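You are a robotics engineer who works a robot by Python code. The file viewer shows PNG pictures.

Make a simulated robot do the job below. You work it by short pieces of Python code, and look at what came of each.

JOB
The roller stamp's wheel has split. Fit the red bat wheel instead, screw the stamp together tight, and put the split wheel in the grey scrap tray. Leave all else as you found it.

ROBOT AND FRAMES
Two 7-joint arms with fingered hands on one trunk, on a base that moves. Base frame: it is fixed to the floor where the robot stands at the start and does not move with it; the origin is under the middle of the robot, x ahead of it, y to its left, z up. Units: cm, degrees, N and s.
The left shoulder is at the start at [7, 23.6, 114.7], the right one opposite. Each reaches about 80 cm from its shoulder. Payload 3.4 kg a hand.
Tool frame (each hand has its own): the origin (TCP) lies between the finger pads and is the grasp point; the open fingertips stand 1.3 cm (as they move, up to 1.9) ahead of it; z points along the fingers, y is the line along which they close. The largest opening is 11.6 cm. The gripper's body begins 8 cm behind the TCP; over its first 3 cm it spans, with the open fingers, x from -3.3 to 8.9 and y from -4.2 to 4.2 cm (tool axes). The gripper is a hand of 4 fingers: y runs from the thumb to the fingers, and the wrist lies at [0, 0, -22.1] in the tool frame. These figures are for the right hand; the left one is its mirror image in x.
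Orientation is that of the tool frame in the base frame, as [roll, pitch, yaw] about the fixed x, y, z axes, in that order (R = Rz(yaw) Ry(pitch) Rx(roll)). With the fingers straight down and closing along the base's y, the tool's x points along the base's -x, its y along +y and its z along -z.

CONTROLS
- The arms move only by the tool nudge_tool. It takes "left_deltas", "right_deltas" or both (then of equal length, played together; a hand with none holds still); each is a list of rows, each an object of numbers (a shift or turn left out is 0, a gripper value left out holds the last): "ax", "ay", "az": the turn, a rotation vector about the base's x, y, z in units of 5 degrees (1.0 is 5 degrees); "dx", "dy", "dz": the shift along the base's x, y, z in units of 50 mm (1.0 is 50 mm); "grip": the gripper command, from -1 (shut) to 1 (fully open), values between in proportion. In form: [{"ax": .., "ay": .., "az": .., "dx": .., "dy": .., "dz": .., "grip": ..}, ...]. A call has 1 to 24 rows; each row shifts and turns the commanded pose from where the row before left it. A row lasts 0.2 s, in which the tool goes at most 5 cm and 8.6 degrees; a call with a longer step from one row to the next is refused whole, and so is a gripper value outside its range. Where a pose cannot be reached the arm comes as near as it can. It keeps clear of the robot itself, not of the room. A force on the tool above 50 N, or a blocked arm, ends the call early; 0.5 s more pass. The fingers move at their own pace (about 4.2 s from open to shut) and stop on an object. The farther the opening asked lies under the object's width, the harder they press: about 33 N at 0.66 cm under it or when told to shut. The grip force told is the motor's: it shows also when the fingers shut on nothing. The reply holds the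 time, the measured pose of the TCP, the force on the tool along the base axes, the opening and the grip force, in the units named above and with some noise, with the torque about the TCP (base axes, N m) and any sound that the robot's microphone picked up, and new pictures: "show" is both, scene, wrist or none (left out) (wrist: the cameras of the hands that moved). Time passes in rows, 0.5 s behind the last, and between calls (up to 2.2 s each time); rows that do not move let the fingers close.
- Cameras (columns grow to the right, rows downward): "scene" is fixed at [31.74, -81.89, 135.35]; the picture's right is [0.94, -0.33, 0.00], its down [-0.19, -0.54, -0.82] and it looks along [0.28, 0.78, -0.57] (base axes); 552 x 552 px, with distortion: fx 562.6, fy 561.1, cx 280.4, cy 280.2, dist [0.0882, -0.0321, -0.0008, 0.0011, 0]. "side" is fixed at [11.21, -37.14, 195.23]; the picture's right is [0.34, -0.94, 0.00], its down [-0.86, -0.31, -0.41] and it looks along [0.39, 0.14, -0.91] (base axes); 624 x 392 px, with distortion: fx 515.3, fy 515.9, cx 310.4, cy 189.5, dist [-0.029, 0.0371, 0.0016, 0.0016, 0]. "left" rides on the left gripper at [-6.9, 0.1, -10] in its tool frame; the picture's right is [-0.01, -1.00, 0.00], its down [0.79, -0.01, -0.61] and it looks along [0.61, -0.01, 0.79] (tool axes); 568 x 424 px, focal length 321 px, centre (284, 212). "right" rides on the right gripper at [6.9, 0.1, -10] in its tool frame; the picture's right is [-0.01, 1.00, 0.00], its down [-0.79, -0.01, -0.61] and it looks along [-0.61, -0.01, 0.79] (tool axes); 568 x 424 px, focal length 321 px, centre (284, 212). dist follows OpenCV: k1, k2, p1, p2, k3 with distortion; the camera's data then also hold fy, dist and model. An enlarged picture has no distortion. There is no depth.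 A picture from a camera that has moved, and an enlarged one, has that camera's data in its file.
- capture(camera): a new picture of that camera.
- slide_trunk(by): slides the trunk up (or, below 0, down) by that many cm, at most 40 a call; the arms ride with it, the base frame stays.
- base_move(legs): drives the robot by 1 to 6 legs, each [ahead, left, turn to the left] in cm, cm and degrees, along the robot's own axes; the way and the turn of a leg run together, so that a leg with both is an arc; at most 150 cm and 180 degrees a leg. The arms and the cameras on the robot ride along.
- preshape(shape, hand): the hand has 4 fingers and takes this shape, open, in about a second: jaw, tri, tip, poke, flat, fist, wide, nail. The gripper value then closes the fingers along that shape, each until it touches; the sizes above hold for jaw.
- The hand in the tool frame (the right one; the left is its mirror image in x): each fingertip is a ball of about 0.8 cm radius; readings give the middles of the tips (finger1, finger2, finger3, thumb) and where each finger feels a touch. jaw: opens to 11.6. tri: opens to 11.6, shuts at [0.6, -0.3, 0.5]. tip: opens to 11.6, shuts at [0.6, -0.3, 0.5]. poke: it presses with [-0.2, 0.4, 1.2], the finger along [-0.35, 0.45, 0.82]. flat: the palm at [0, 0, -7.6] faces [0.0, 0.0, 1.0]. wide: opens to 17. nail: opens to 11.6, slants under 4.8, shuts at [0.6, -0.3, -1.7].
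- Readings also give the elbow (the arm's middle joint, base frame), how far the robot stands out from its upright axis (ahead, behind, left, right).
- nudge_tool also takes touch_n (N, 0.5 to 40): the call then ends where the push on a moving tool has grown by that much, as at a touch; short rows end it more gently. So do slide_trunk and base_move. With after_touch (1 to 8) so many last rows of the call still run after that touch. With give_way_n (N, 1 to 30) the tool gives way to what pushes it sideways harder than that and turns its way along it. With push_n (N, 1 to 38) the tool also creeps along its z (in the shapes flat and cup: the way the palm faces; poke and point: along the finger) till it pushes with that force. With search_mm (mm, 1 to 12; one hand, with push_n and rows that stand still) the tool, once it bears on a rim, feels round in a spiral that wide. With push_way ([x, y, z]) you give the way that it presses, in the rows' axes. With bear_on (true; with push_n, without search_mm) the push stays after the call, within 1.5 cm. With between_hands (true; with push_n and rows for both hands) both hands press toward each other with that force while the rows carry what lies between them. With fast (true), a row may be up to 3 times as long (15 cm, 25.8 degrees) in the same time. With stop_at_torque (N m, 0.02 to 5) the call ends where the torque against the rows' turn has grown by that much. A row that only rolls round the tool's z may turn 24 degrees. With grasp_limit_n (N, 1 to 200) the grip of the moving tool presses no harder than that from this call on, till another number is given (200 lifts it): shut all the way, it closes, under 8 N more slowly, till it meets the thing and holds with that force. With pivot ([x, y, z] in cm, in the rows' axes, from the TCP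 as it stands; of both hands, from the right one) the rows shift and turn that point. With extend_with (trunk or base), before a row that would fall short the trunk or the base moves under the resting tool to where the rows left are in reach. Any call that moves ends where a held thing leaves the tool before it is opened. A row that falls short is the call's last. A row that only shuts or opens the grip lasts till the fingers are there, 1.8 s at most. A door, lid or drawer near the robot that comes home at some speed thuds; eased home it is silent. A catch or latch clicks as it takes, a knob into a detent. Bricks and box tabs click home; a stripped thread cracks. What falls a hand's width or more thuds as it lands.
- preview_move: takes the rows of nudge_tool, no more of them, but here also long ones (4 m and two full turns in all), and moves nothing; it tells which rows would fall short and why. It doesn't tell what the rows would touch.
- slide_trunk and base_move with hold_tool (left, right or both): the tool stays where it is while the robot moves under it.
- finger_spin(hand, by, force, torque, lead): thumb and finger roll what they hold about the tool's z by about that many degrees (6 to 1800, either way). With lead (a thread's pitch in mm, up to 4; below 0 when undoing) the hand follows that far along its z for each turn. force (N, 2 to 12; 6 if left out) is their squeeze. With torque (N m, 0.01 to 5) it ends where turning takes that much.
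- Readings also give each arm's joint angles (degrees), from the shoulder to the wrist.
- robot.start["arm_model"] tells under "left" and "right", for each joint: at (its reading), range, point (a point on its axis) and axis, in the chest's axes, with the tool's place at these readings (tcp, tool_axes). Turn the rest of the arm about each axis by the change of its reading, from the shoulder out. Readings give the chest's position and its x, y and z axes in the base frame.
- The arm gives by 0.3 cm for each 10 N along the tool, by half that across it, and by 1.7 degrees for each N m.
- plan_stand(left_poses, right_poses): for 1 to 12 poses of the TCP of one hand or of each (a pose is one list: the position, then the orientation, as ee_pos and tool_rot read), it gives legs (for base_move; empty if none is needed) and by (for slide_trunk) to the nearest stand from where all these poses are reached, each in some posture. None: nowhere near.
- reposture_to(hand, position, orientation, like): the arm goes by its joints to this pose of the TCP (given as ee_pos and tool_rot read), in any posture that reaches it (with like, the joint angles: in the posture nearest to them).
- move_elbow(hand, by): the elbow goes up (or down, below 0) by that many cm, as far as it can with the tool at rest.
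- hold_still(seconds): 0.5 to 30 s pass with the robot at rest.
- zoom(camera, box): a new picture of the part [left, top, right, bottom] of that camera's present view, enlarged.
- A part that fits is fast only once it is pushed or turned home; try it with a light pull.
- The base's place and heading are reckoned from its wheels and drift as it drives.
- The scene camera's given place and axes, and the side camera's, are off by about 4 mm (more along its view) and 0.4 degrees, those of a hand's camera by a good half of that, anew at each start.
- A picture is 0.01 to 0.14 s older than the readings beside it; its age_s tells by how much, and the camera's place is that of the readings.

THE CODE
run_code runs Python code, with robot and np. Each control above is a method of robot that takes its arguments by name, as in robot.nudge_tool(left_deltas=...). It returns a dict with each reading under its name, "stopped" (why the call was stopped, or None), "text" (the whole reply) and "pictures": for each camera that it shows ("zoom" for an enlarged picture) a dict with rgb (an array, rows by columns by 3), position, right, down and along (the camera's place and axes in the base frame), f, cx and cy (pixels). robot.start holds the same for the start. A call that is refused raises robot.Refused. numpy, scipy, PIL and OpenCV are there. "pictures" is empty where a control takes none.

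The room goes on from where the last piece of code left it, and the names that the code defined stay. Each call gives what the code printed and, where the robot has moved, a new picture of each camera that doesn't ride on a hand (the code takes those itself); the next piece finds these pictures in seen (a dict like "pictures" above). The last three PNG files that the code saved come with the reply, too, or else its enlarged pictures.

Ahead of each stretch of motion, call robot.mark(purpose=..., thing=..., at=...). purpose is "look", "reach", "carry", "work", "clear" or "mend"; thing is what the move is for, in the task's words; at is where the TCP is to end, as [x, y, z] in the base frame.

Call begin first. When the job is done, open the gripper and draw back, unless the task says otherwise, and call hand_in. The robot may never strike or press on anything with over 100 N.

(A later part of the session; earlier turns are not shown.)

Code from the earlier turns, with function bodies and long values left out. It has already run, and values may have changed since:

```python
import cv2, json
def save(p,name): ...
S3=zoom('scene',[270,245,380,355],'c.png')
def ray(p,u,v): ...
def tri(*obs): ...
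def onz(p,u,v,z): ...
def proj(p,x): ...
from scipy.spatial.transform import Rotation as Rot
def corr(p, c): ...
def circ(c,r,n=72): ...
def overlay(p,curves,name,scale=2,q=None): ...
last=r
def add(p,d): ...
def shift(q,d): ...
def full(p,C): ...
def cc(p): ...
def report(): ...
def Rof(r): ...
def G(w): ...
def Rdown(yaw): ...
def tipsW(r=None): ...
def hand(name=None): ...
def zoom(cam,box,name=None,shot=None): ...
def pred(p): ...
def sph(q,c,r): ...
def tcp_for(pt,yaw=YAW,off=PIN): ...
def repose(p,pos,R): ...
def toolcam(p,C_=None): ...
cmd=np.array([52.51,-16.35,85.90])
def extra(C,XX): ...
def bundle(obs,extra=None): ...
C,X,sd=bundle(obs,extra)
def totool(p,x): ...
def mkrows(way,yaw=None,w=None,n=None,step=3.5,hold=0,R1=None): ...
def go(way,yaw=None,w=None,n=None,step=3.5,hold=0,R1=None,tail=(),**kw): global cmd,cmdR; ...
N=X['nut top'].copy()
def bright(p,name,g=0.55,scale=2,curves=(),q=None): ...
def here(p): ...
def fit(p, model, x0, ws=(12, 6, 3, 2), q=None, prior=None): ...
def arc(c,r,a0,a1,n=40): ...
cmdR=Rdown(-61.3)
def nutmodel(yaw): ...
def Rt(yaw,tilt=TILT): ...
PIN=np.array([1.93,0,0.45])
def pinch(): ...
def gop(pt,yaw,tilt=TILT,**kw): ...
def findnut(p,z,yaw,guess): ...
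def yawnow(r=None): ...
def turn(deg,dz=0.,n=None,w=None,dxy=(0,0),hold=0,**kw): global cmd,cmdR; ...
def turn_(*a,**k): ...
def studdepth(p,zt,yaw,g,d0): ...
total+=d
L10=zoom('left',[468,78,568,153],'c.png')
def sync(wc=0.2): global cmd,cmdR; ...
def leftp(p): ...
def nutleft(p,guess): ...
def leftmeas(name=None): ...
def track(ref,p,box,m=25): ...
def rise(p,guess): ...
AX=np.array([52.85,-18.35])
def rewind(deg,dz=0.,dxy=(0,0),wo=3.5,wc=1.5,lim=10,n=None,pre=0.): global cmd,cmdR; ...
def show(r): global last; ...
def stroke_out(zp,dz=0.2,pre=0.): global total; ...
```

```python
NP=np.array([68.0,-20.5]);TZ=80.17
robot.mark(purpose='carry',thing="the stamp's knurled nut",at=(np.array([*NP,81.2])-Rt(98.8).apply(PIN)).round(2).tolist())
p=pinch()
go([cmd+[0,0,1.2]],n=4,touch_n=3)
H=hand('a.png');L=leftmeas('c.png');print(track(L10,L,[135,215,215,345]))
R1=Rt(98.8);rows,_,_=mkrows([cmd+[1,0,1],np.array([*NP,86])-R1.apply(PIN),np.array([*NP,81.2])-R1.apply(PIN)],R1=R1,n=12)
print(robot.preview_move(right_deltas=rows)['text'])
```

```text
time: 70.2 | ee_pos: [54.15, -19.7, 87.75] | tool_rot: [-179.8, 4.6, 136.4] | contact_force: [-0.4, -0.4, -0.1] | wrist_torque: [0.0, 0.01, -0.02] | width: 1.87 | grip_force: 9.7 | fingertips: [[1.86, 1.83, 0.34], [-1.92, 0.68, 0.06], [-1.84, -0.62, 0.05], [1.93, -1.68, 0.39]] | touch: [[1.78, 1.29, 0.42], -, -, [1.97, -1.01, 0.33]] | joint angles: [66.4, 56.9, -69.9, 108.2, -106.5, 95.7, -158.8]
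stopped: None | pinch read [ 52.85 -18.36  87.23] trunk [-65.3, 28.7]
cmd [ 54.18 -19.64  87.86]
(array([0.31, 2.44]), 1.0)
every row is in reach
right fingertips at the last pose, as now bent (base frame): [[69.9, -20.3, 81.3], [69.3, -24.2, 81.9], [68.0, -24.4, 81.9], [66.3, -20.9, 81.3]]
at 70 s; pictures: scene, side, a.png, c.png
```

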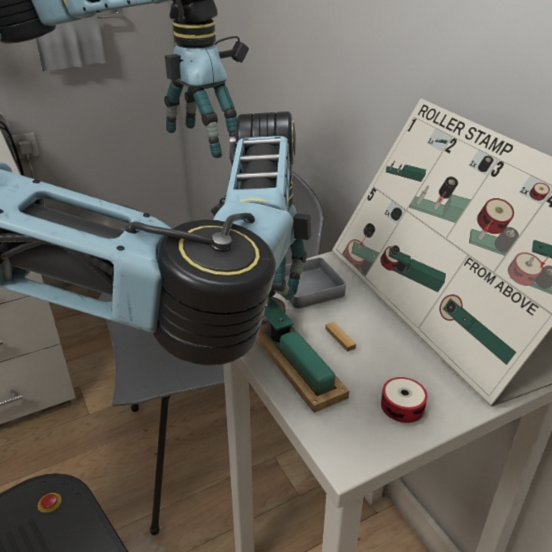

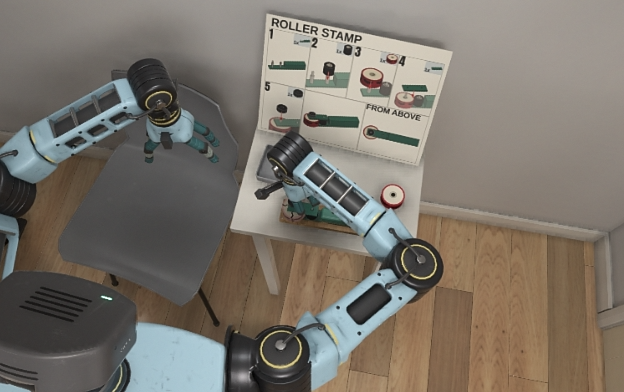

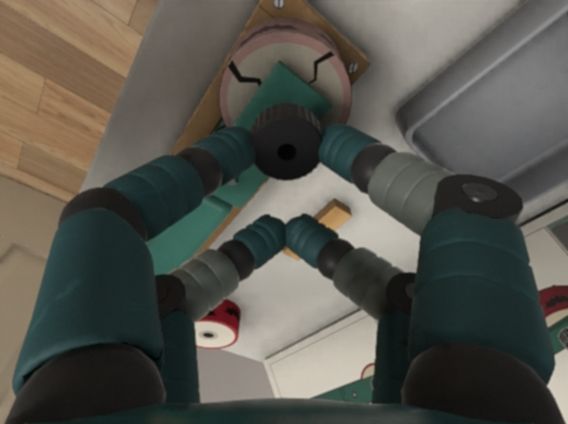

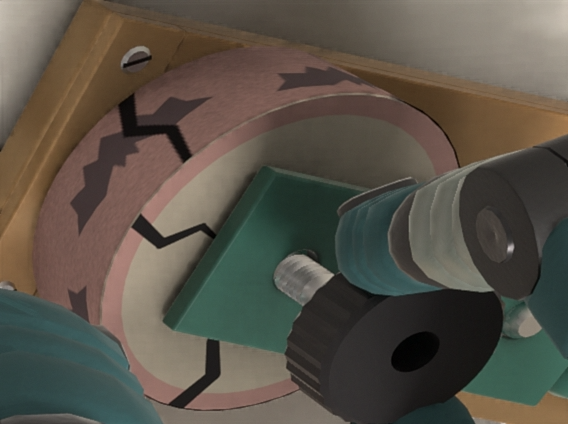

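```python
print('board foot',onz(cc(S3),313,30,TZ),onz(cc(S3),552,268,TZ))
p=pinch()
gop([p+[2,-0.3,0.7],[62,-19.8,87],[67,-20.4,84.5],[*NP,82.0]],98.8,n=11)
sync();print(pinch())
Hn=here(zoom('right',[184,70,384,220]));bright(Hn,'a.png',scale=1)
Sn=zoom('scene',[325,265,417,357]);bright(Sn,'b.png',g=0.8,curves=[circ([*NP,82.4],1.25),circ([*NP,TZ],1.25)])
```

```text
board foot [71.64 -1.23 80.17] [ 72.88 -17.54  80.17]
time: 72.9 | ee_pos: [68.45, -22.56, 82.61] | tool_rot: [-180.0, 5.1, 98.9] | contact_force: [0.8, 0.5, 0.6] | wrist_torque: [0.01, -0.01, -0.03] | width: 1.87 | grip_force: 9.6 | fingertips: [[1.86, 1.83, 0.34], [-1.92, 0.68, 0.06], [-1.84, -0.62, 0.05], [1.93, -1.68, 0.39]] | touch: [[1.78, 1.43, 0.4], -, -, [1.92, -1.05, 0.42]] | joint angles: [69.5, 37.4, -70.5, 58.1, -111.8, 89.3, -151.1]
stopped: None | pinch read [ 68.24 -20.72  82.08] trunk [-65.3, 28.7]
cmd [ 68.29 -22.36  82.61]
sync cmd [ 68.29 -22.36  82.61] cam [ 68.28 -22.52  82.6 ] ee [ 68.45 -22.56  82.61] rot err [-0.24 -0.01  0.1 ]
[ 68.06 -20.64  81.99]
at 73 s; pictures: scene, side, a.png, b.png
```

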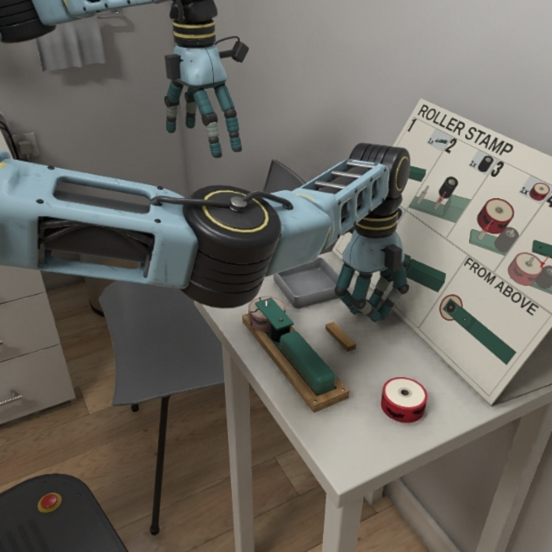

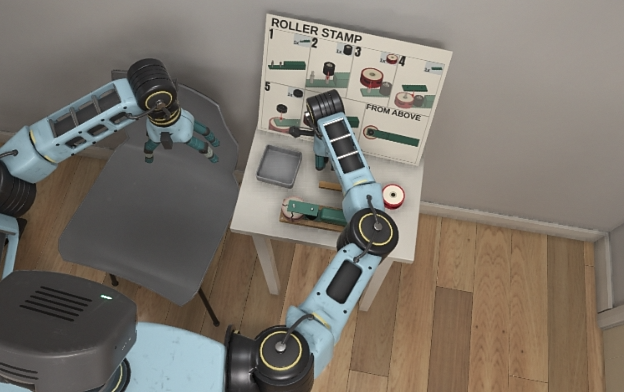

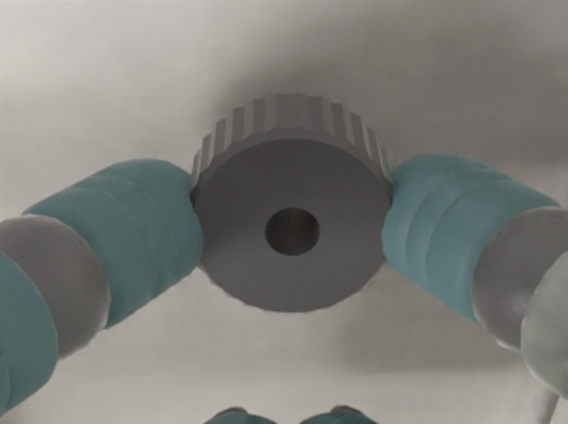

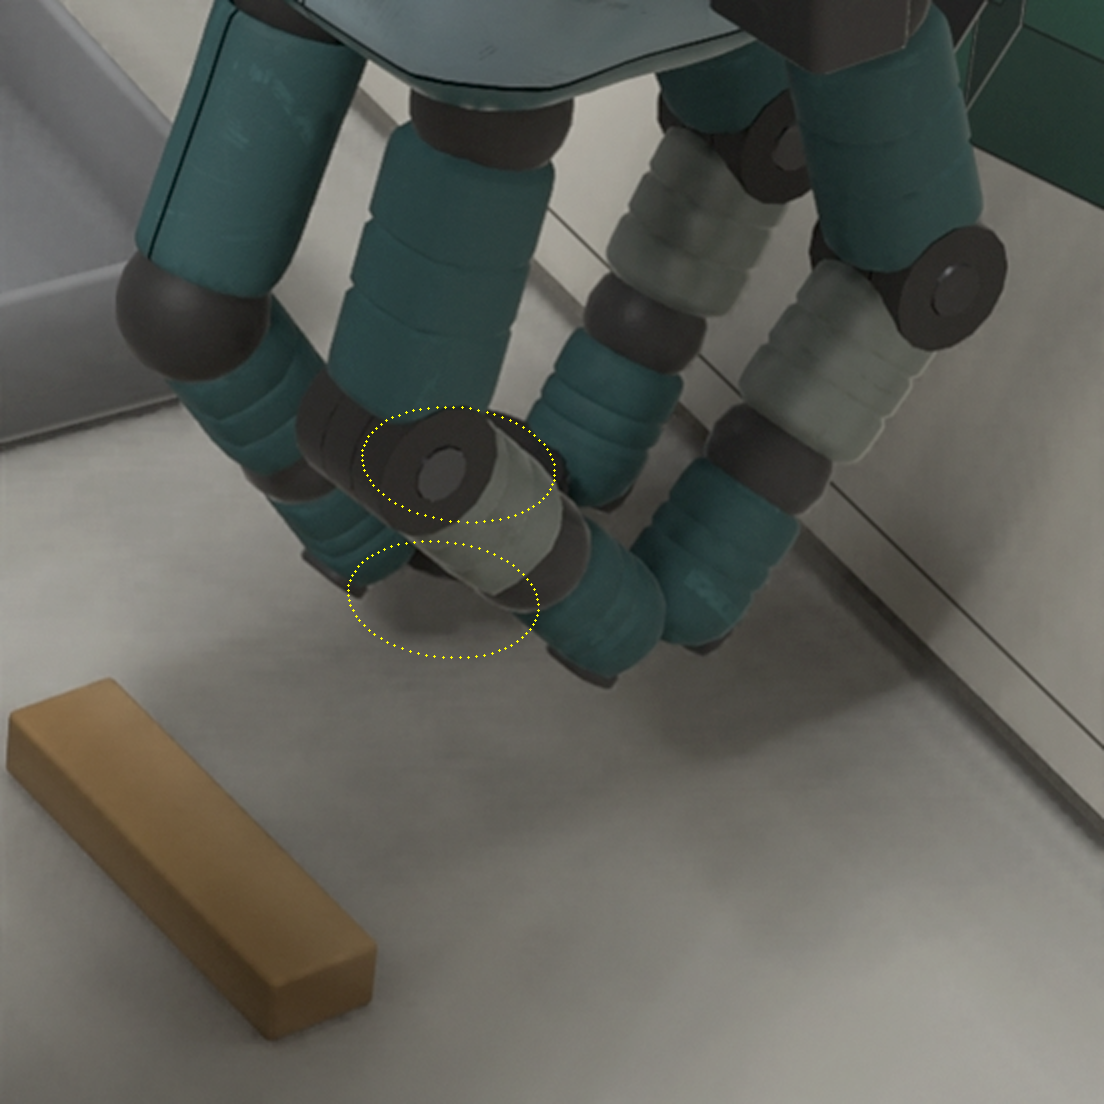

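```python
r=go([cmd+[-0.2,0,-0.45],cmd+[-0.2,0,-1.05]],n=7,touch_n=2.5)
sync(0.0 if r['stopped'] else 0.2);print(pinch())
Hn2=here(zoom('right',[184,70,384,220]));bright(Hn2,'a.png',scale=1)
Sn=zoom('scene',[325,265,417,357],'b.png')
```

```text
time: 74.6 | ee_pos: [68.19, -22.37, 81.62] | tool_rot: [179.9, 5.1, 99.0] | contact_force: [0.6, -0.8, 1.0] | wrist_torque: [0.04, 0.01, -0.02] | width: 1.82 | grip_force: 9.6 | fingertips: [[1.84, 1.8, 0.37], [-1.92, 0.68, 0.06], [-1.84, -0.62, 0.05], [1.93, -1.68, 0.39]] | touch: [[1.81, 1.29, 0.35], -, -, [1.87, -1.19, 0.36]] | joint angles: [68.5, 37.3, -70.8, 58.2, -112.0, 88.1, -150.8]
stopped: None | pinch read [ 67.96 -20.54  81.07] trunk [-65.3, 28.7]
cmd [ 68.15 -22.5   81.55]
sync cmd [ 68.15 -22.5   81.55] cam [ 68.16 -22.34  81.67] ee [ 68.19 -22.37  81.62] rot err [-0.03 -0.13  0.06]
[ 67.88 -20.52  81.01]
at 75 s; pictures: scene, side, a.png, b.png
```

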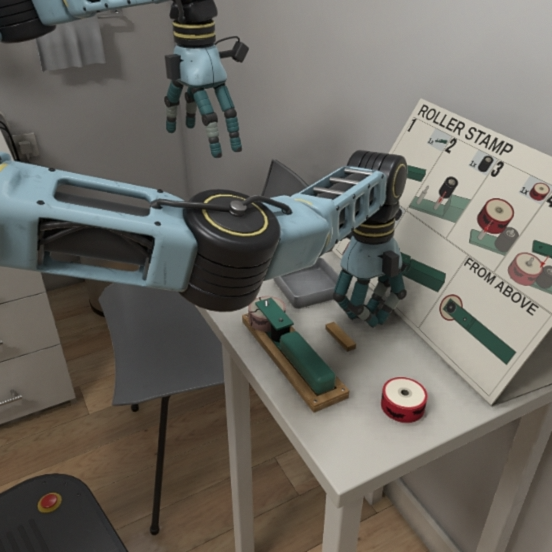

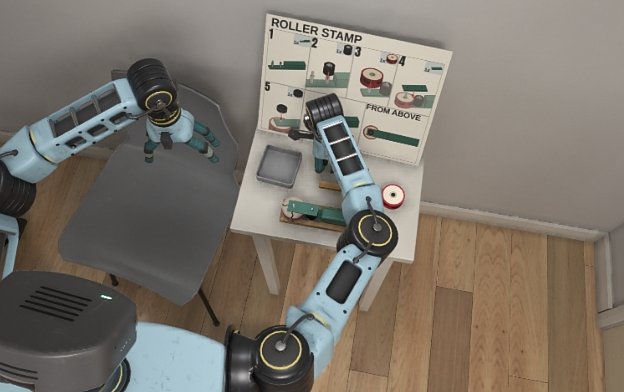

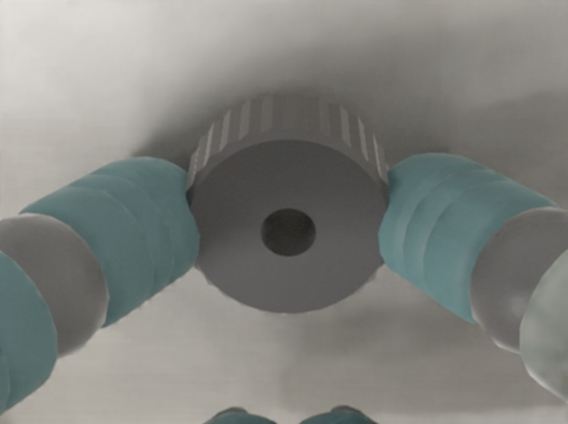

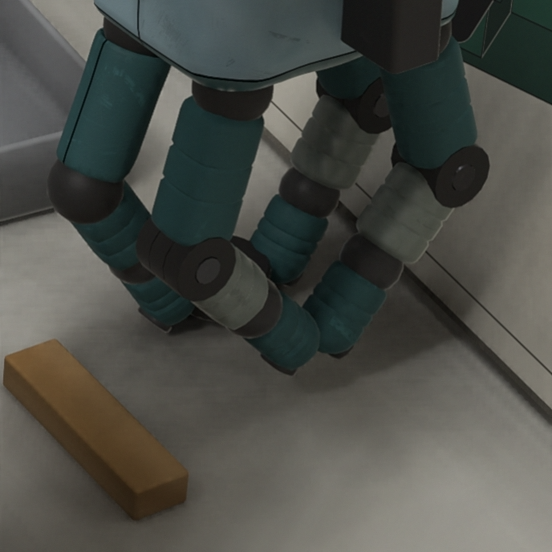

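```python
nutpose=(cmd.copy(),cmdR)
S8=zoom('scene',[230,275,322,367]);T8=zoom('side',[270,180,374,245]);L14=leftmeas()
def uv_(a): a=np.radians(a);return np.array([np.cos(a),np.sin(a),0]),np.array([-np.sin(a),np.cos(a),0])
u0,v0=uv_(-81.15)
for k in ['plate c1','plate c2','plate c3','plate c4','pin2 top']: print(k,(X[k]-N)@u0,(X[k]-N)@v0)
def seg(a,b,n=25): return np.linspace(a,b,n)
PS0,PS1,PW,PD=-1.38,5.70,1.385,4.31
def platemodel(o,a,pitch=0.,roll=0.,holes=True):
    R=Rot.from_euler('ZYX',[a,pitch,roll],degrees=True);f=lambda P:np.array(o)+R.apply(P)
    c=[seg([PS0+.1,-PW,0],[PS1-.1,-PW,0],40),seg([PS0+.1,PW,0],[PS1-.1,PW,0],40),seg([PS0,-PW+.1,0],[PS0,PW-.1,0]),seg([PS1,-PW+.1,0],[PS1,PW-.1,0])]
    if holes: c+=[circ([0,0,0],0.36,24),circ([PD,0,0],0.36,24)]
    return [f(k) for k in c]
cv=platemodel([52.87,-18.38,84.5],-81.3)+[circ([52.87,-18.38,85.45],0.21,12)]
bright(S8,'a.png',g=0.7,curves=cv);bright(L14,'b.png',g=0.7,curves=cv);bright(T8,'c.png',g=0.8,curves=cv)
```

```text
plate c1 5.716373730875291 -1.377583067406581
plate c2 5.692567984838117 1.378054593476748
plate c3 -1.37367272092096 -1.381726408294836
plate c4 -1.3928801790993162 1.401355996142706
pin2 top 4.307782695388867 0.0034951157955570794
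at 75 s; pictures: a.png, b.png, c.png
```

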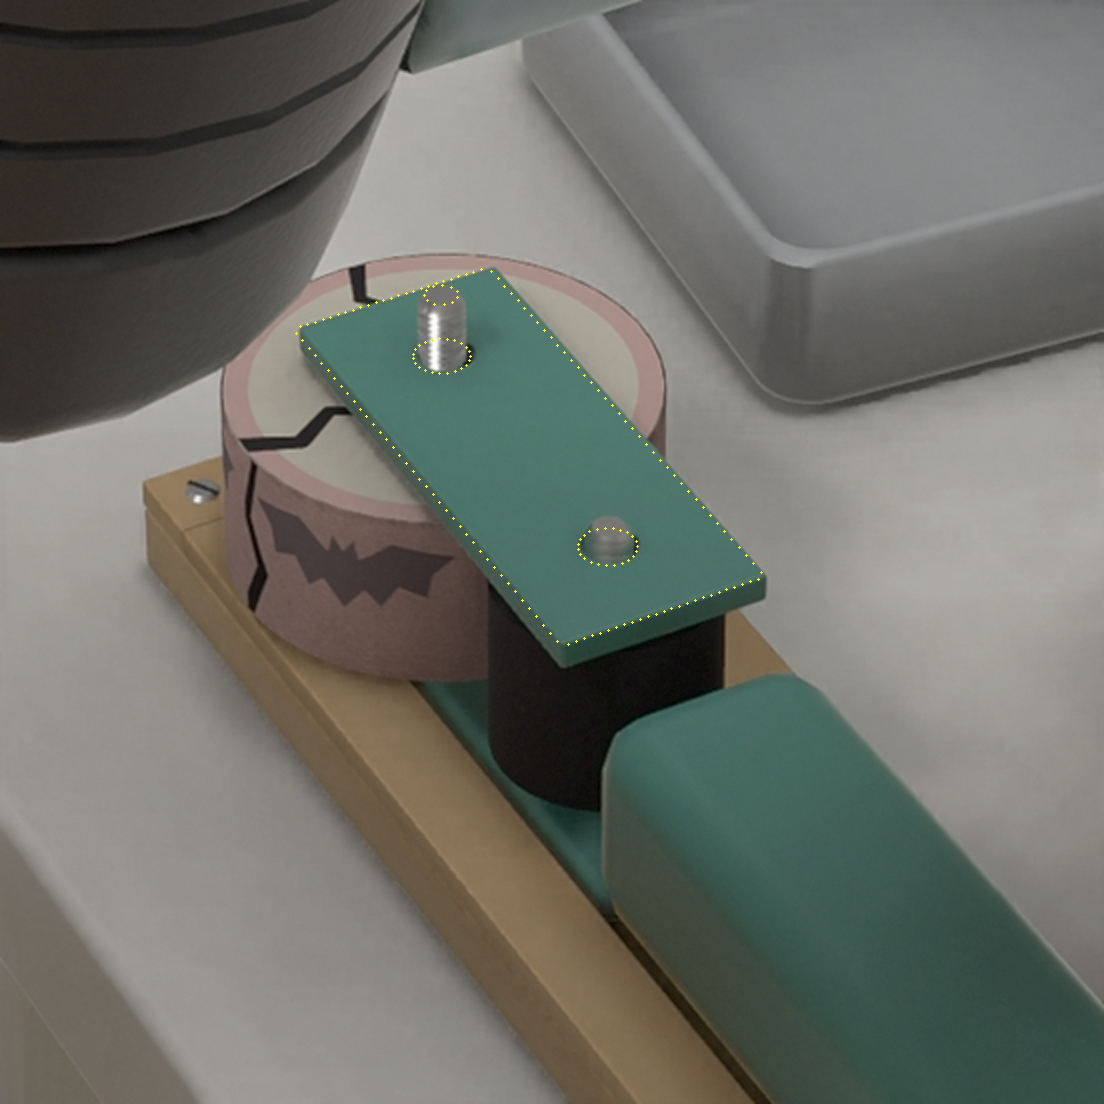

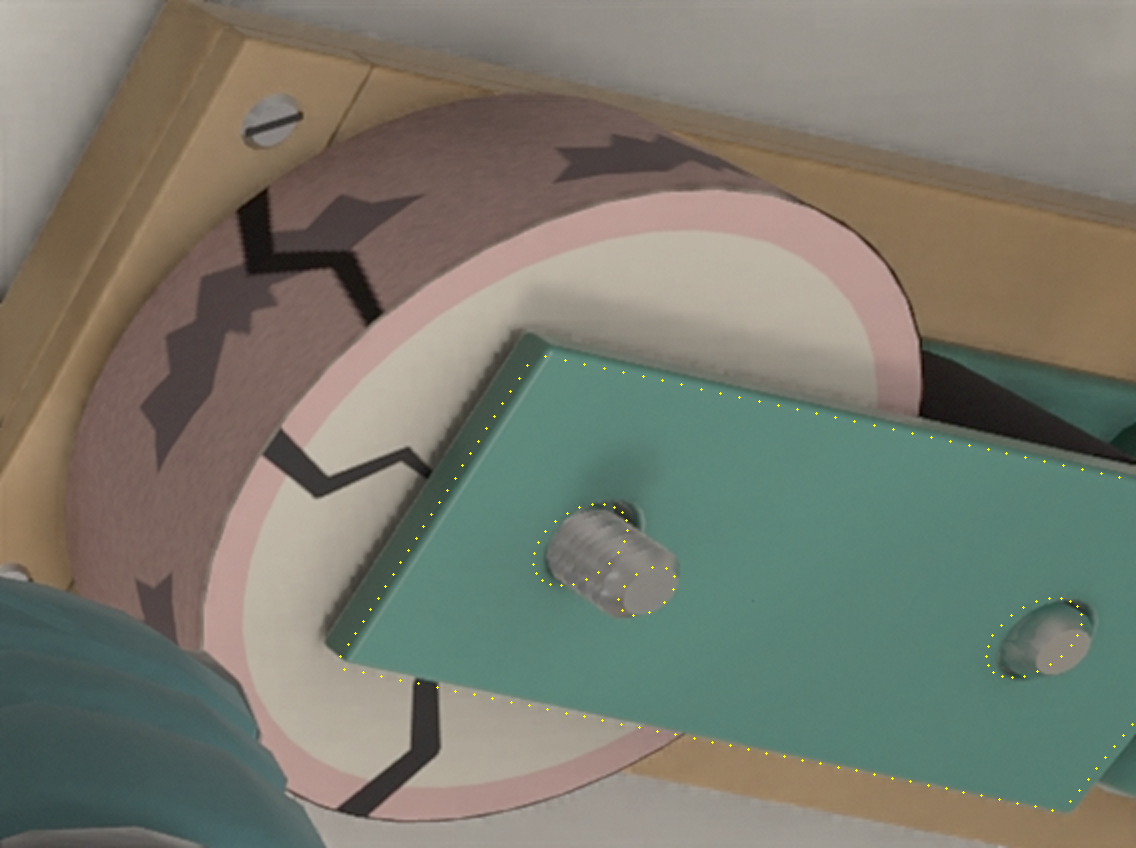

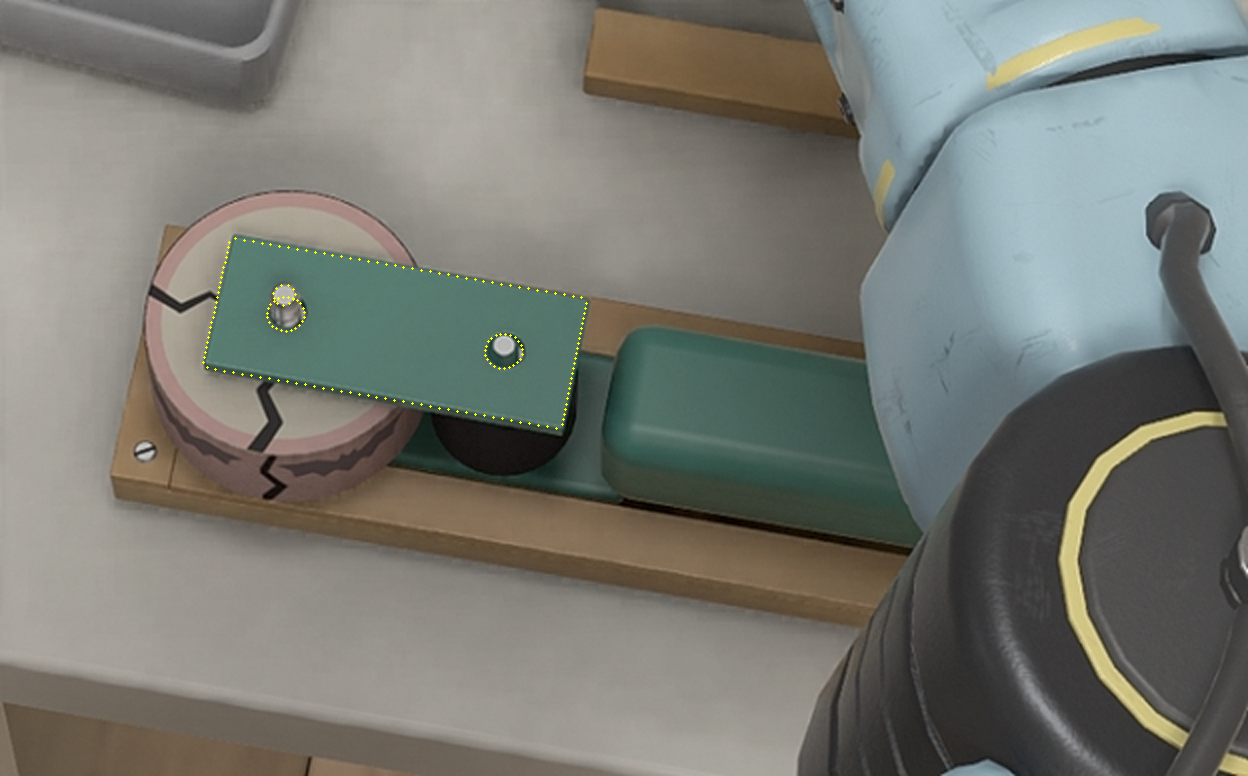

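```python
PO=np.array([52.9,-18.39,84.5]);PA=-81.5;YW=PA+180;PT=14
u0,v0=uv_(PA);PG=PO+3.05*u0+[0,0,-0.17]
p=pinch()
robot.mark(purpose='clear',thing="the stamp's knurled nut",at=(cmd+[0,0,2]).round(2).tolist())
r=robot.nudge_tool(right_deltas=[dict(grip=G(3.4)),dict(dz=0.12),dict(dz=0.28)]);show(r);cmd=cmd+[0,0,2]
robot.mark(purpose='reach',thing="the stamp's top plate",at=(PG-Rt(YW,PT).apply(PIN)).round(2).tolist())
gop([[66.5,-20.7,85.3],[62,-21,87.0],[56,-21.3,87.2],PG+[0,0,2.2]],YW,PT,w=4.0,n=10)
sync();print(pinch())
Hp=here(zoom('right',[174,40,394,205]));bright(Hp,'a.png',g=0.7,curves=platemodel(PO,PA))
Sn=zoom('scene',[325,265,417,357]);bright(Sn,'b.png',g=0.6,scale=1)
```

```text
time: 76.4 | ee_pos: [68.04, -22.48, 83.56] | tool_rot: [179.9, 5.1, 99.0] | contact_force: [-0.6, -0.5, 0.3] | wrist_torque: [-0.03, -0.01, 0.01] | width: 3.5 | grip_force: 0.1 | fingertips: [[1.95, 2.43, 0.38], [-1.91, 2.5, 0.42], [-1.87, -2.48, 0.58], [1.92, -2.52, 0.39]] | joint angles: [70.1, 38.3, -70.4, 60.2, -111.4, 90.4, -150.2]
stopped: None | pinch read [ 67.7  -20.62  83.  ] trunk [-65.3, 28.7]
time: 78.9 | ee_pos: [53.45, -23.22, 87.4] | tool_rot: [179.7, 13.8, 98.0] | contact_force: [0.5, 0.7, 0.9] | wrist_torque: [0.03, 0.01, -0.01] | width: 4.11 | grip_force: 0.1 | fingertips: [[1.9, 2.84, 0.36], [-1.87, 2.67, 0.5], [-1.9, -2.85, 0.51], [1.88, -2.74, 0.42]] | joint angles: [66.1, 56.2, -71.5, 108.0, -110.3, 104.1, -120.4]
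stopped: None | pinch read [ 53.26 -21.49  86.57] trunk [-65.3, 28.7]
cmd [ 53.61 -23.15  87.43]
sync cmd [ 53.61 -23.15  87.43] cam [ 53.63 -23.13  87.52] ee [ 53.45 -23.22  87.4 ] rot err [ 0.23 -0.27 -0.49]
[ 53.31 -21.42  86.56]
at 79 s; pictures: scene, side, a.png, b.png
```

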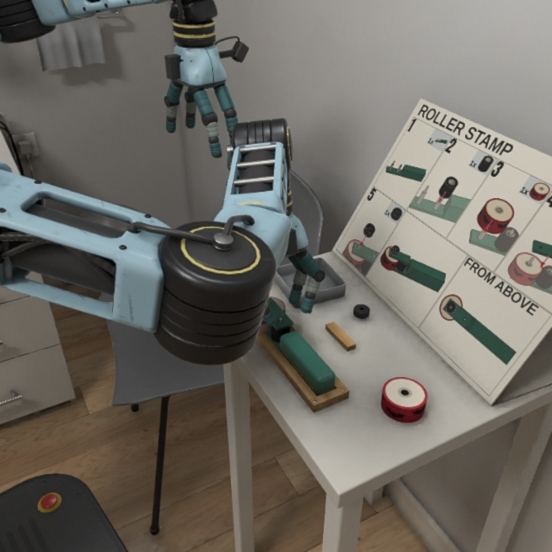

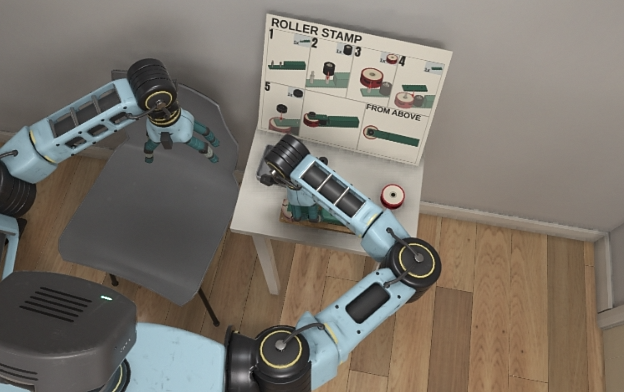

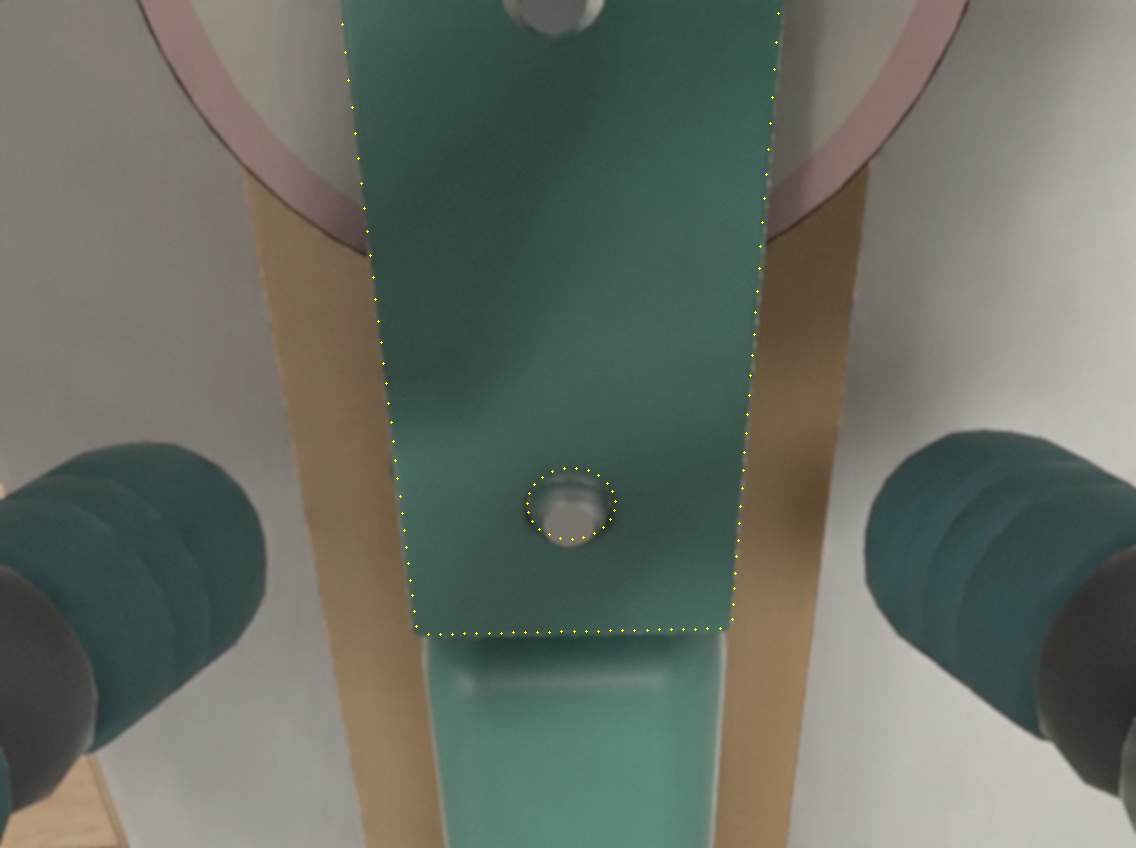

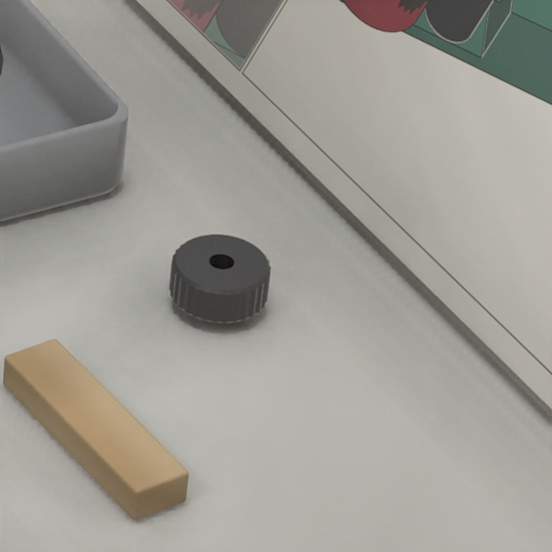

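```python
PIN=np.array([1.9,0,0.42])
gop([PG],YW,PT,n=5,touch_n=3)
sync();print(pinch(),PG)
PB=[144,0,424,210]
Hp=here(zoom('right',PB))
def pm(x): 
    c=platemodel(x[:3],x[3]);return [c[0],c[1],c[3]]
x,e=fit(Hp,pm,[*PO,PA]);print(x,e)
bright(Hp,'a.png',g=0.7,curves=platemodel(x[:3],x[3])+[sph(cc(Hp),t,0.8) for t in cmd+cmdR.apply(last['right_fingertips'])])
S9=zoom('scene',[230,275,322,367]);bright(S9,'b.png',g=0.7,curves=[sph(cc(S9),t,0.8) for t in cmd+cmdR.apply(last['right_fingertips'])])
```

```text
time: 80.4 | ee_pos: [53.65, -23.1, 85.17] | tool_rot: [-179.9, 14.2, 98.5] | contact_force: [0.3, -0.4, -0.6] | wrist_torque: [-0.05, -0.02, -0.01] | width: 4.11 | grip_force: 0.0 | fingertips: [[1.9, 2.84, 0.36], [-1.92, 2.79, 0.33], [-1.9, -2.85, 0.51], [1.88, -2.74, 0.42]] | joint angles: [64.3, 55.4, -73.1, 106.4, -112.3, 101.9, -121.1]
stopped: None | pinch read [ 53.44 -21.38  84.33] trunk [-65.3, 28.7]
cmd [ 53.61 -23.13  85.2 ]
sync cmd [ 53.61 -23.13  85.2 ] cam [ 53.71 -23.03  85.15] ee [ 53.65 -23.1   85.17] rot err [-0.19  0.09 -0.  ]
[ 53.41 -21.36  84.29] [ 53.35 -21.41  84.33]
[ 53.   -18.53  84.48 -81.84] 0.092997384508974
at 80 s; pictures: scene, side, a.png, b.png
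```

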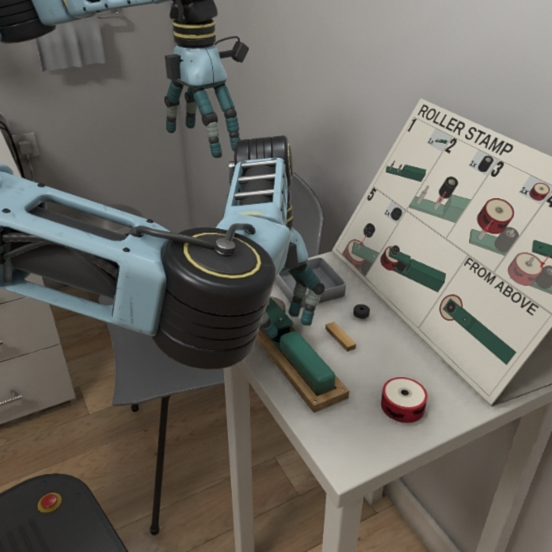

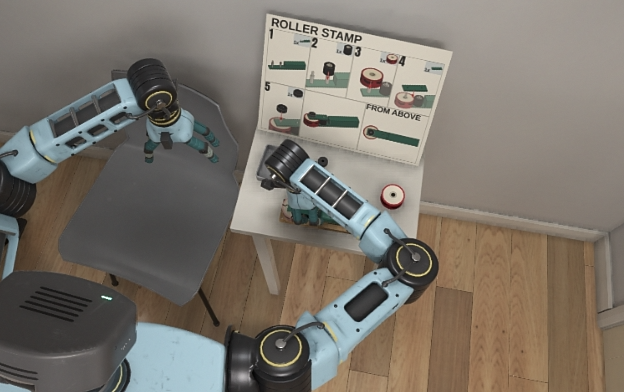

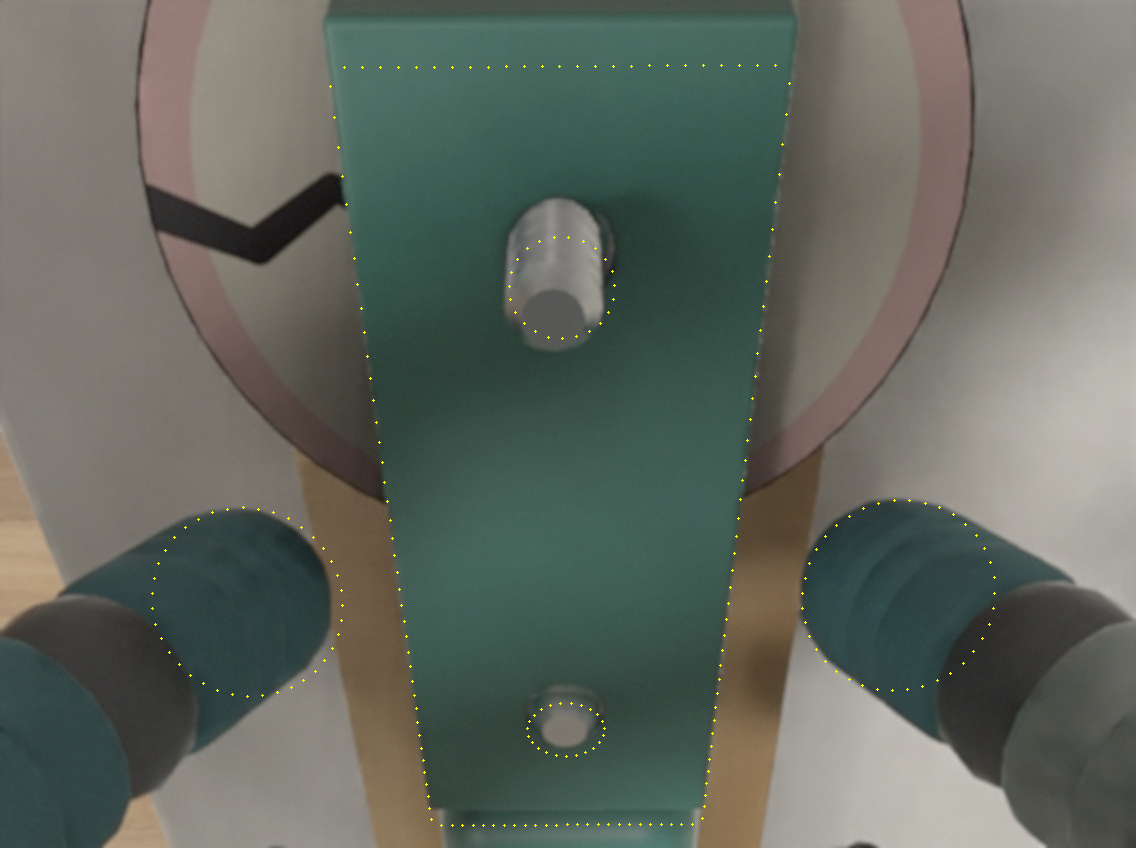

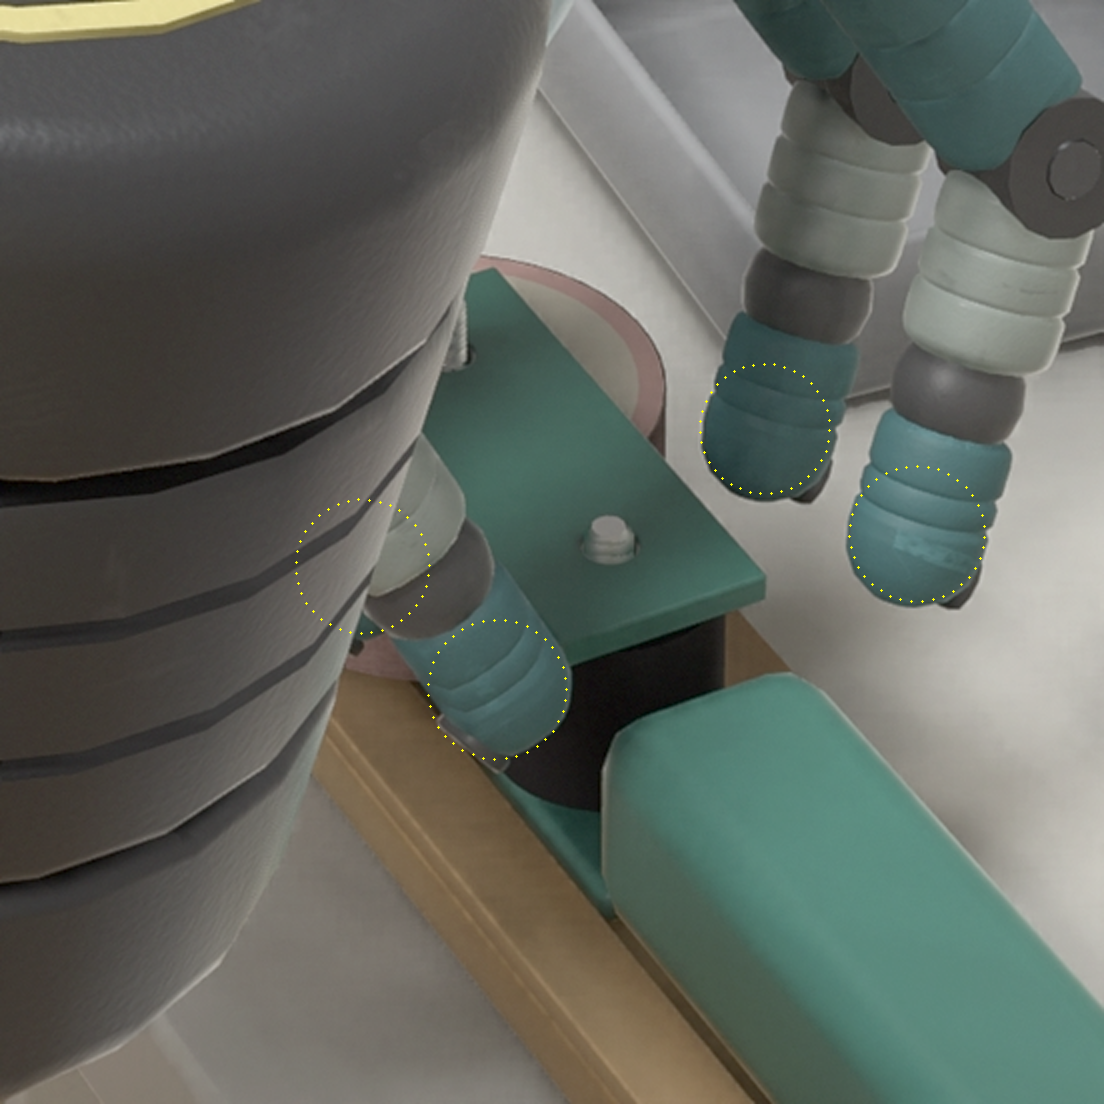

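```python
def pm4(x): return platemodel(x[:3],x[3],holes=False)
x,e=fit(Hp,pm4,[52.95,-18.25,84.48,-81.8]);print(x,e,'pinch on plate',(pinch()-x[:3])@u0,(pinch()-x[:3])@v0,pinch()[2]-x[2])
r=robot.nudge_tool(right_deltas=[dict(grip=G(1.6)),dict(dx=0.),dict(dx=0.)],grasp_limit_n=9);show(r)
Hp2=here(zoom('right',PB))
def pm6(x): return platemodel(x[:3],x[3],x[4],x[5],holes=False)
xg,e=fit(Hp2,pm6,[*x,0,0],prior=lambda x:[x[5]/0.5]);print(xg,e)
bright(Hp2,'a.png',g=0.7,curves=platemodel(xg[:3],*xg[3:]))
S9=zoom('scene',[230,275,322,367],'b.png')
```

```text
[ 52.96 -18.29  84.49 -81.9 ] 0.04741964443989579 pinch on plate 3.1042530114987956 -0.013922477986180844 -0.19707885494969446
time: 81.5 | ee_pos: [53.66, -23.08, 85.17] | tool_rot: [-179.9, 14.2, 98.5] | contact_force: [0.4, -0.6, 0.6] | mean force: [-0.04, -0.05, 0.0] | wrist_torque: [0.0, -0.02, -0.01] | width: 2.18 | grip_force: 8.7 | fingertips: [[1.94, 1.95, 0.43], [-1.89, 0.76, -0.03], [-1.9, -0.73, 0.02], [1.87, -2.04, 0.37]] | touch: [[1.93, 1.42, 0.38], -, -, [1.85, -1.42, 0.36]] | joint angles: [64.3, 55.3, -73.1, 106.4, -112.4, 101.9, -121.1]
stopped: None | pinch read [ 53.36 -21.36  84.31] trunk [-65.3, 28.7]
[ 52.95 -18.29  84.49 -81.44  -1.25  -0.07] 0.22064193496039414
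at 82 s; pictures: scene, side, a.png, b.png
```

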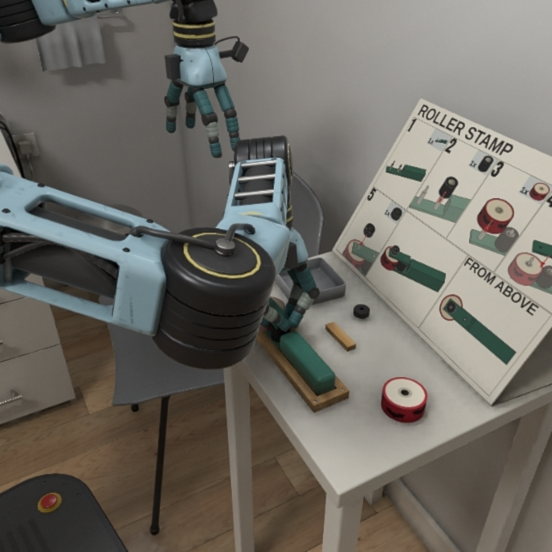

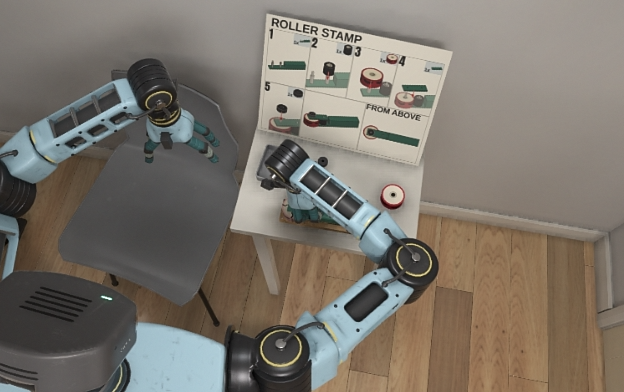

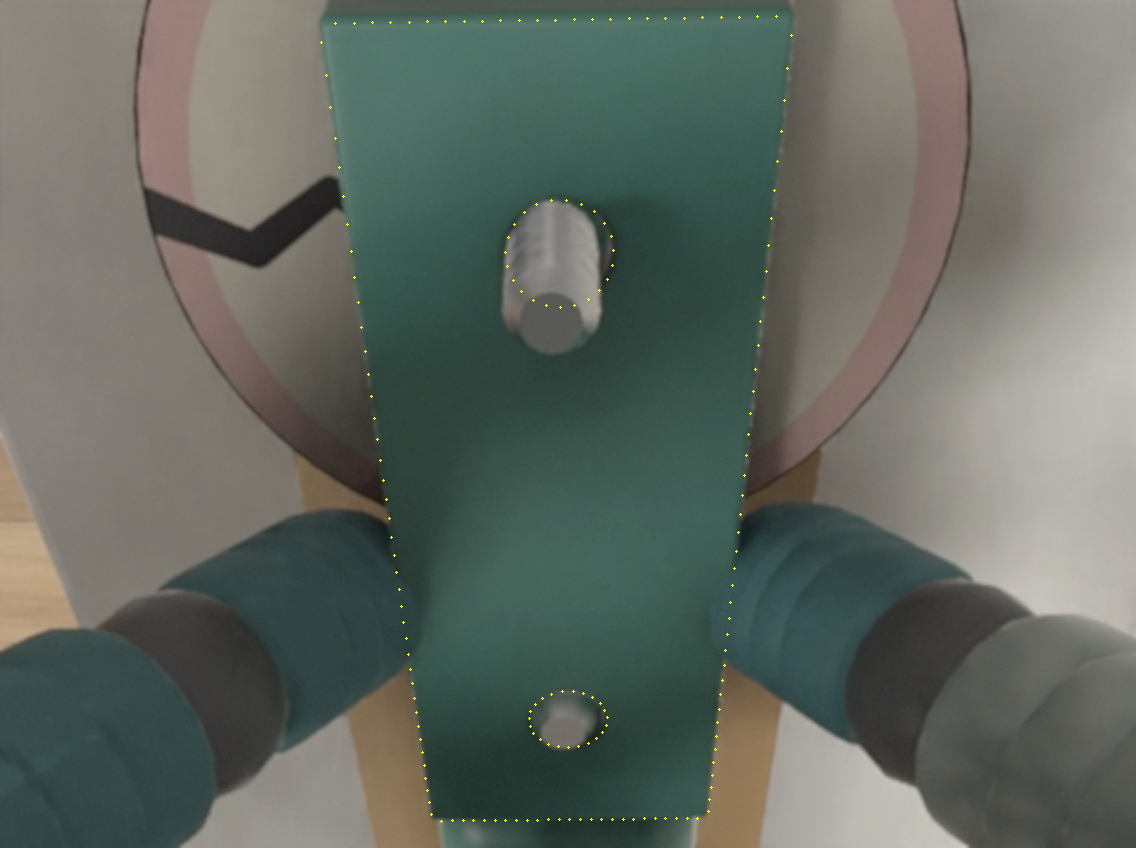

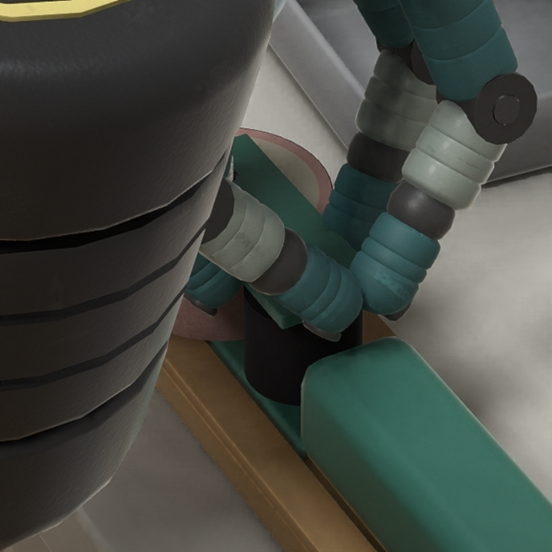

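```python
BC=np.mean([X['block%d'%i] for i in (1,2,3,4)],0);print(BC)
PGB=BC+u0*(3.1-2.16)+[0,0,0.15]
robot.mark(purpose='carry',thing="the stamp's top plate",at=(PGB-Rt(YW,PT).apply(PIN)).round(2).tolist())
platepose=(cmd.copy(),cmdR)
go([cmd+[-0.03,0.02,0.4],cmd+[-0.03,0.02,1.9]],n=7,touch_n=3)
sync()
Hp3=here(zoom('right',PB))
xg2,e=fit(Hp3,pm6,xg+[0,0,1.9,0,0,0],prior=lambda x:[x[5]/0.5]);print(xg2,e)
bright(Hp3,'a.png',g=0.7,curves=platemodel(xg2[:3],*xg2[3:]))
S9=zoom('scene',[230,275,322,367],'b.png');L=leftmeas('c.png')
```

```text
[ 62.34 -24.57  81.04]
time: 83.4 | ee_pos: [53.57, -23.09, 86.88] | tool_rot: [-179.9, 14.1, 98.5] | contact_force: [0.0, 0.2, 0.4] | wrist_torque: [-0.03, -0.05, 0.0] | width: 2.17 | grip_force: 9.3 | fingertips: [[1.94, 1.95, 0.43], [-1.86, 0.77, 0.14], [-1.92, -0.7, 0.03], [1.87, -2.04, 0.37]] | touch: [[1.96, 1.45, 0.37], -, -, [1.92, -1.39, 0.43]] | joint angles: [65.9, 55.7, -71.9, 107.4, -110.7, 104.1, -121.0]
stopped: None | pinch read [ 53.27 -21.37  86.03] trunk [-65.3, 28.7]
cmd [ 53.64 -23.06  87.07]
sync cmd [ 53.64 -23.06  87.07] cam [ 53.59 -23.18  87.  ] ee [ 53.57 -23.09  86.88] rot err [ 0.07 -0.01  0.04]
[ 52.87 -18.34  86.22 -81.43  -2.03  -0.05] 0.04552073052205826
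at 83 s; pictures: scene, side, a.png, b.png, c.png
```

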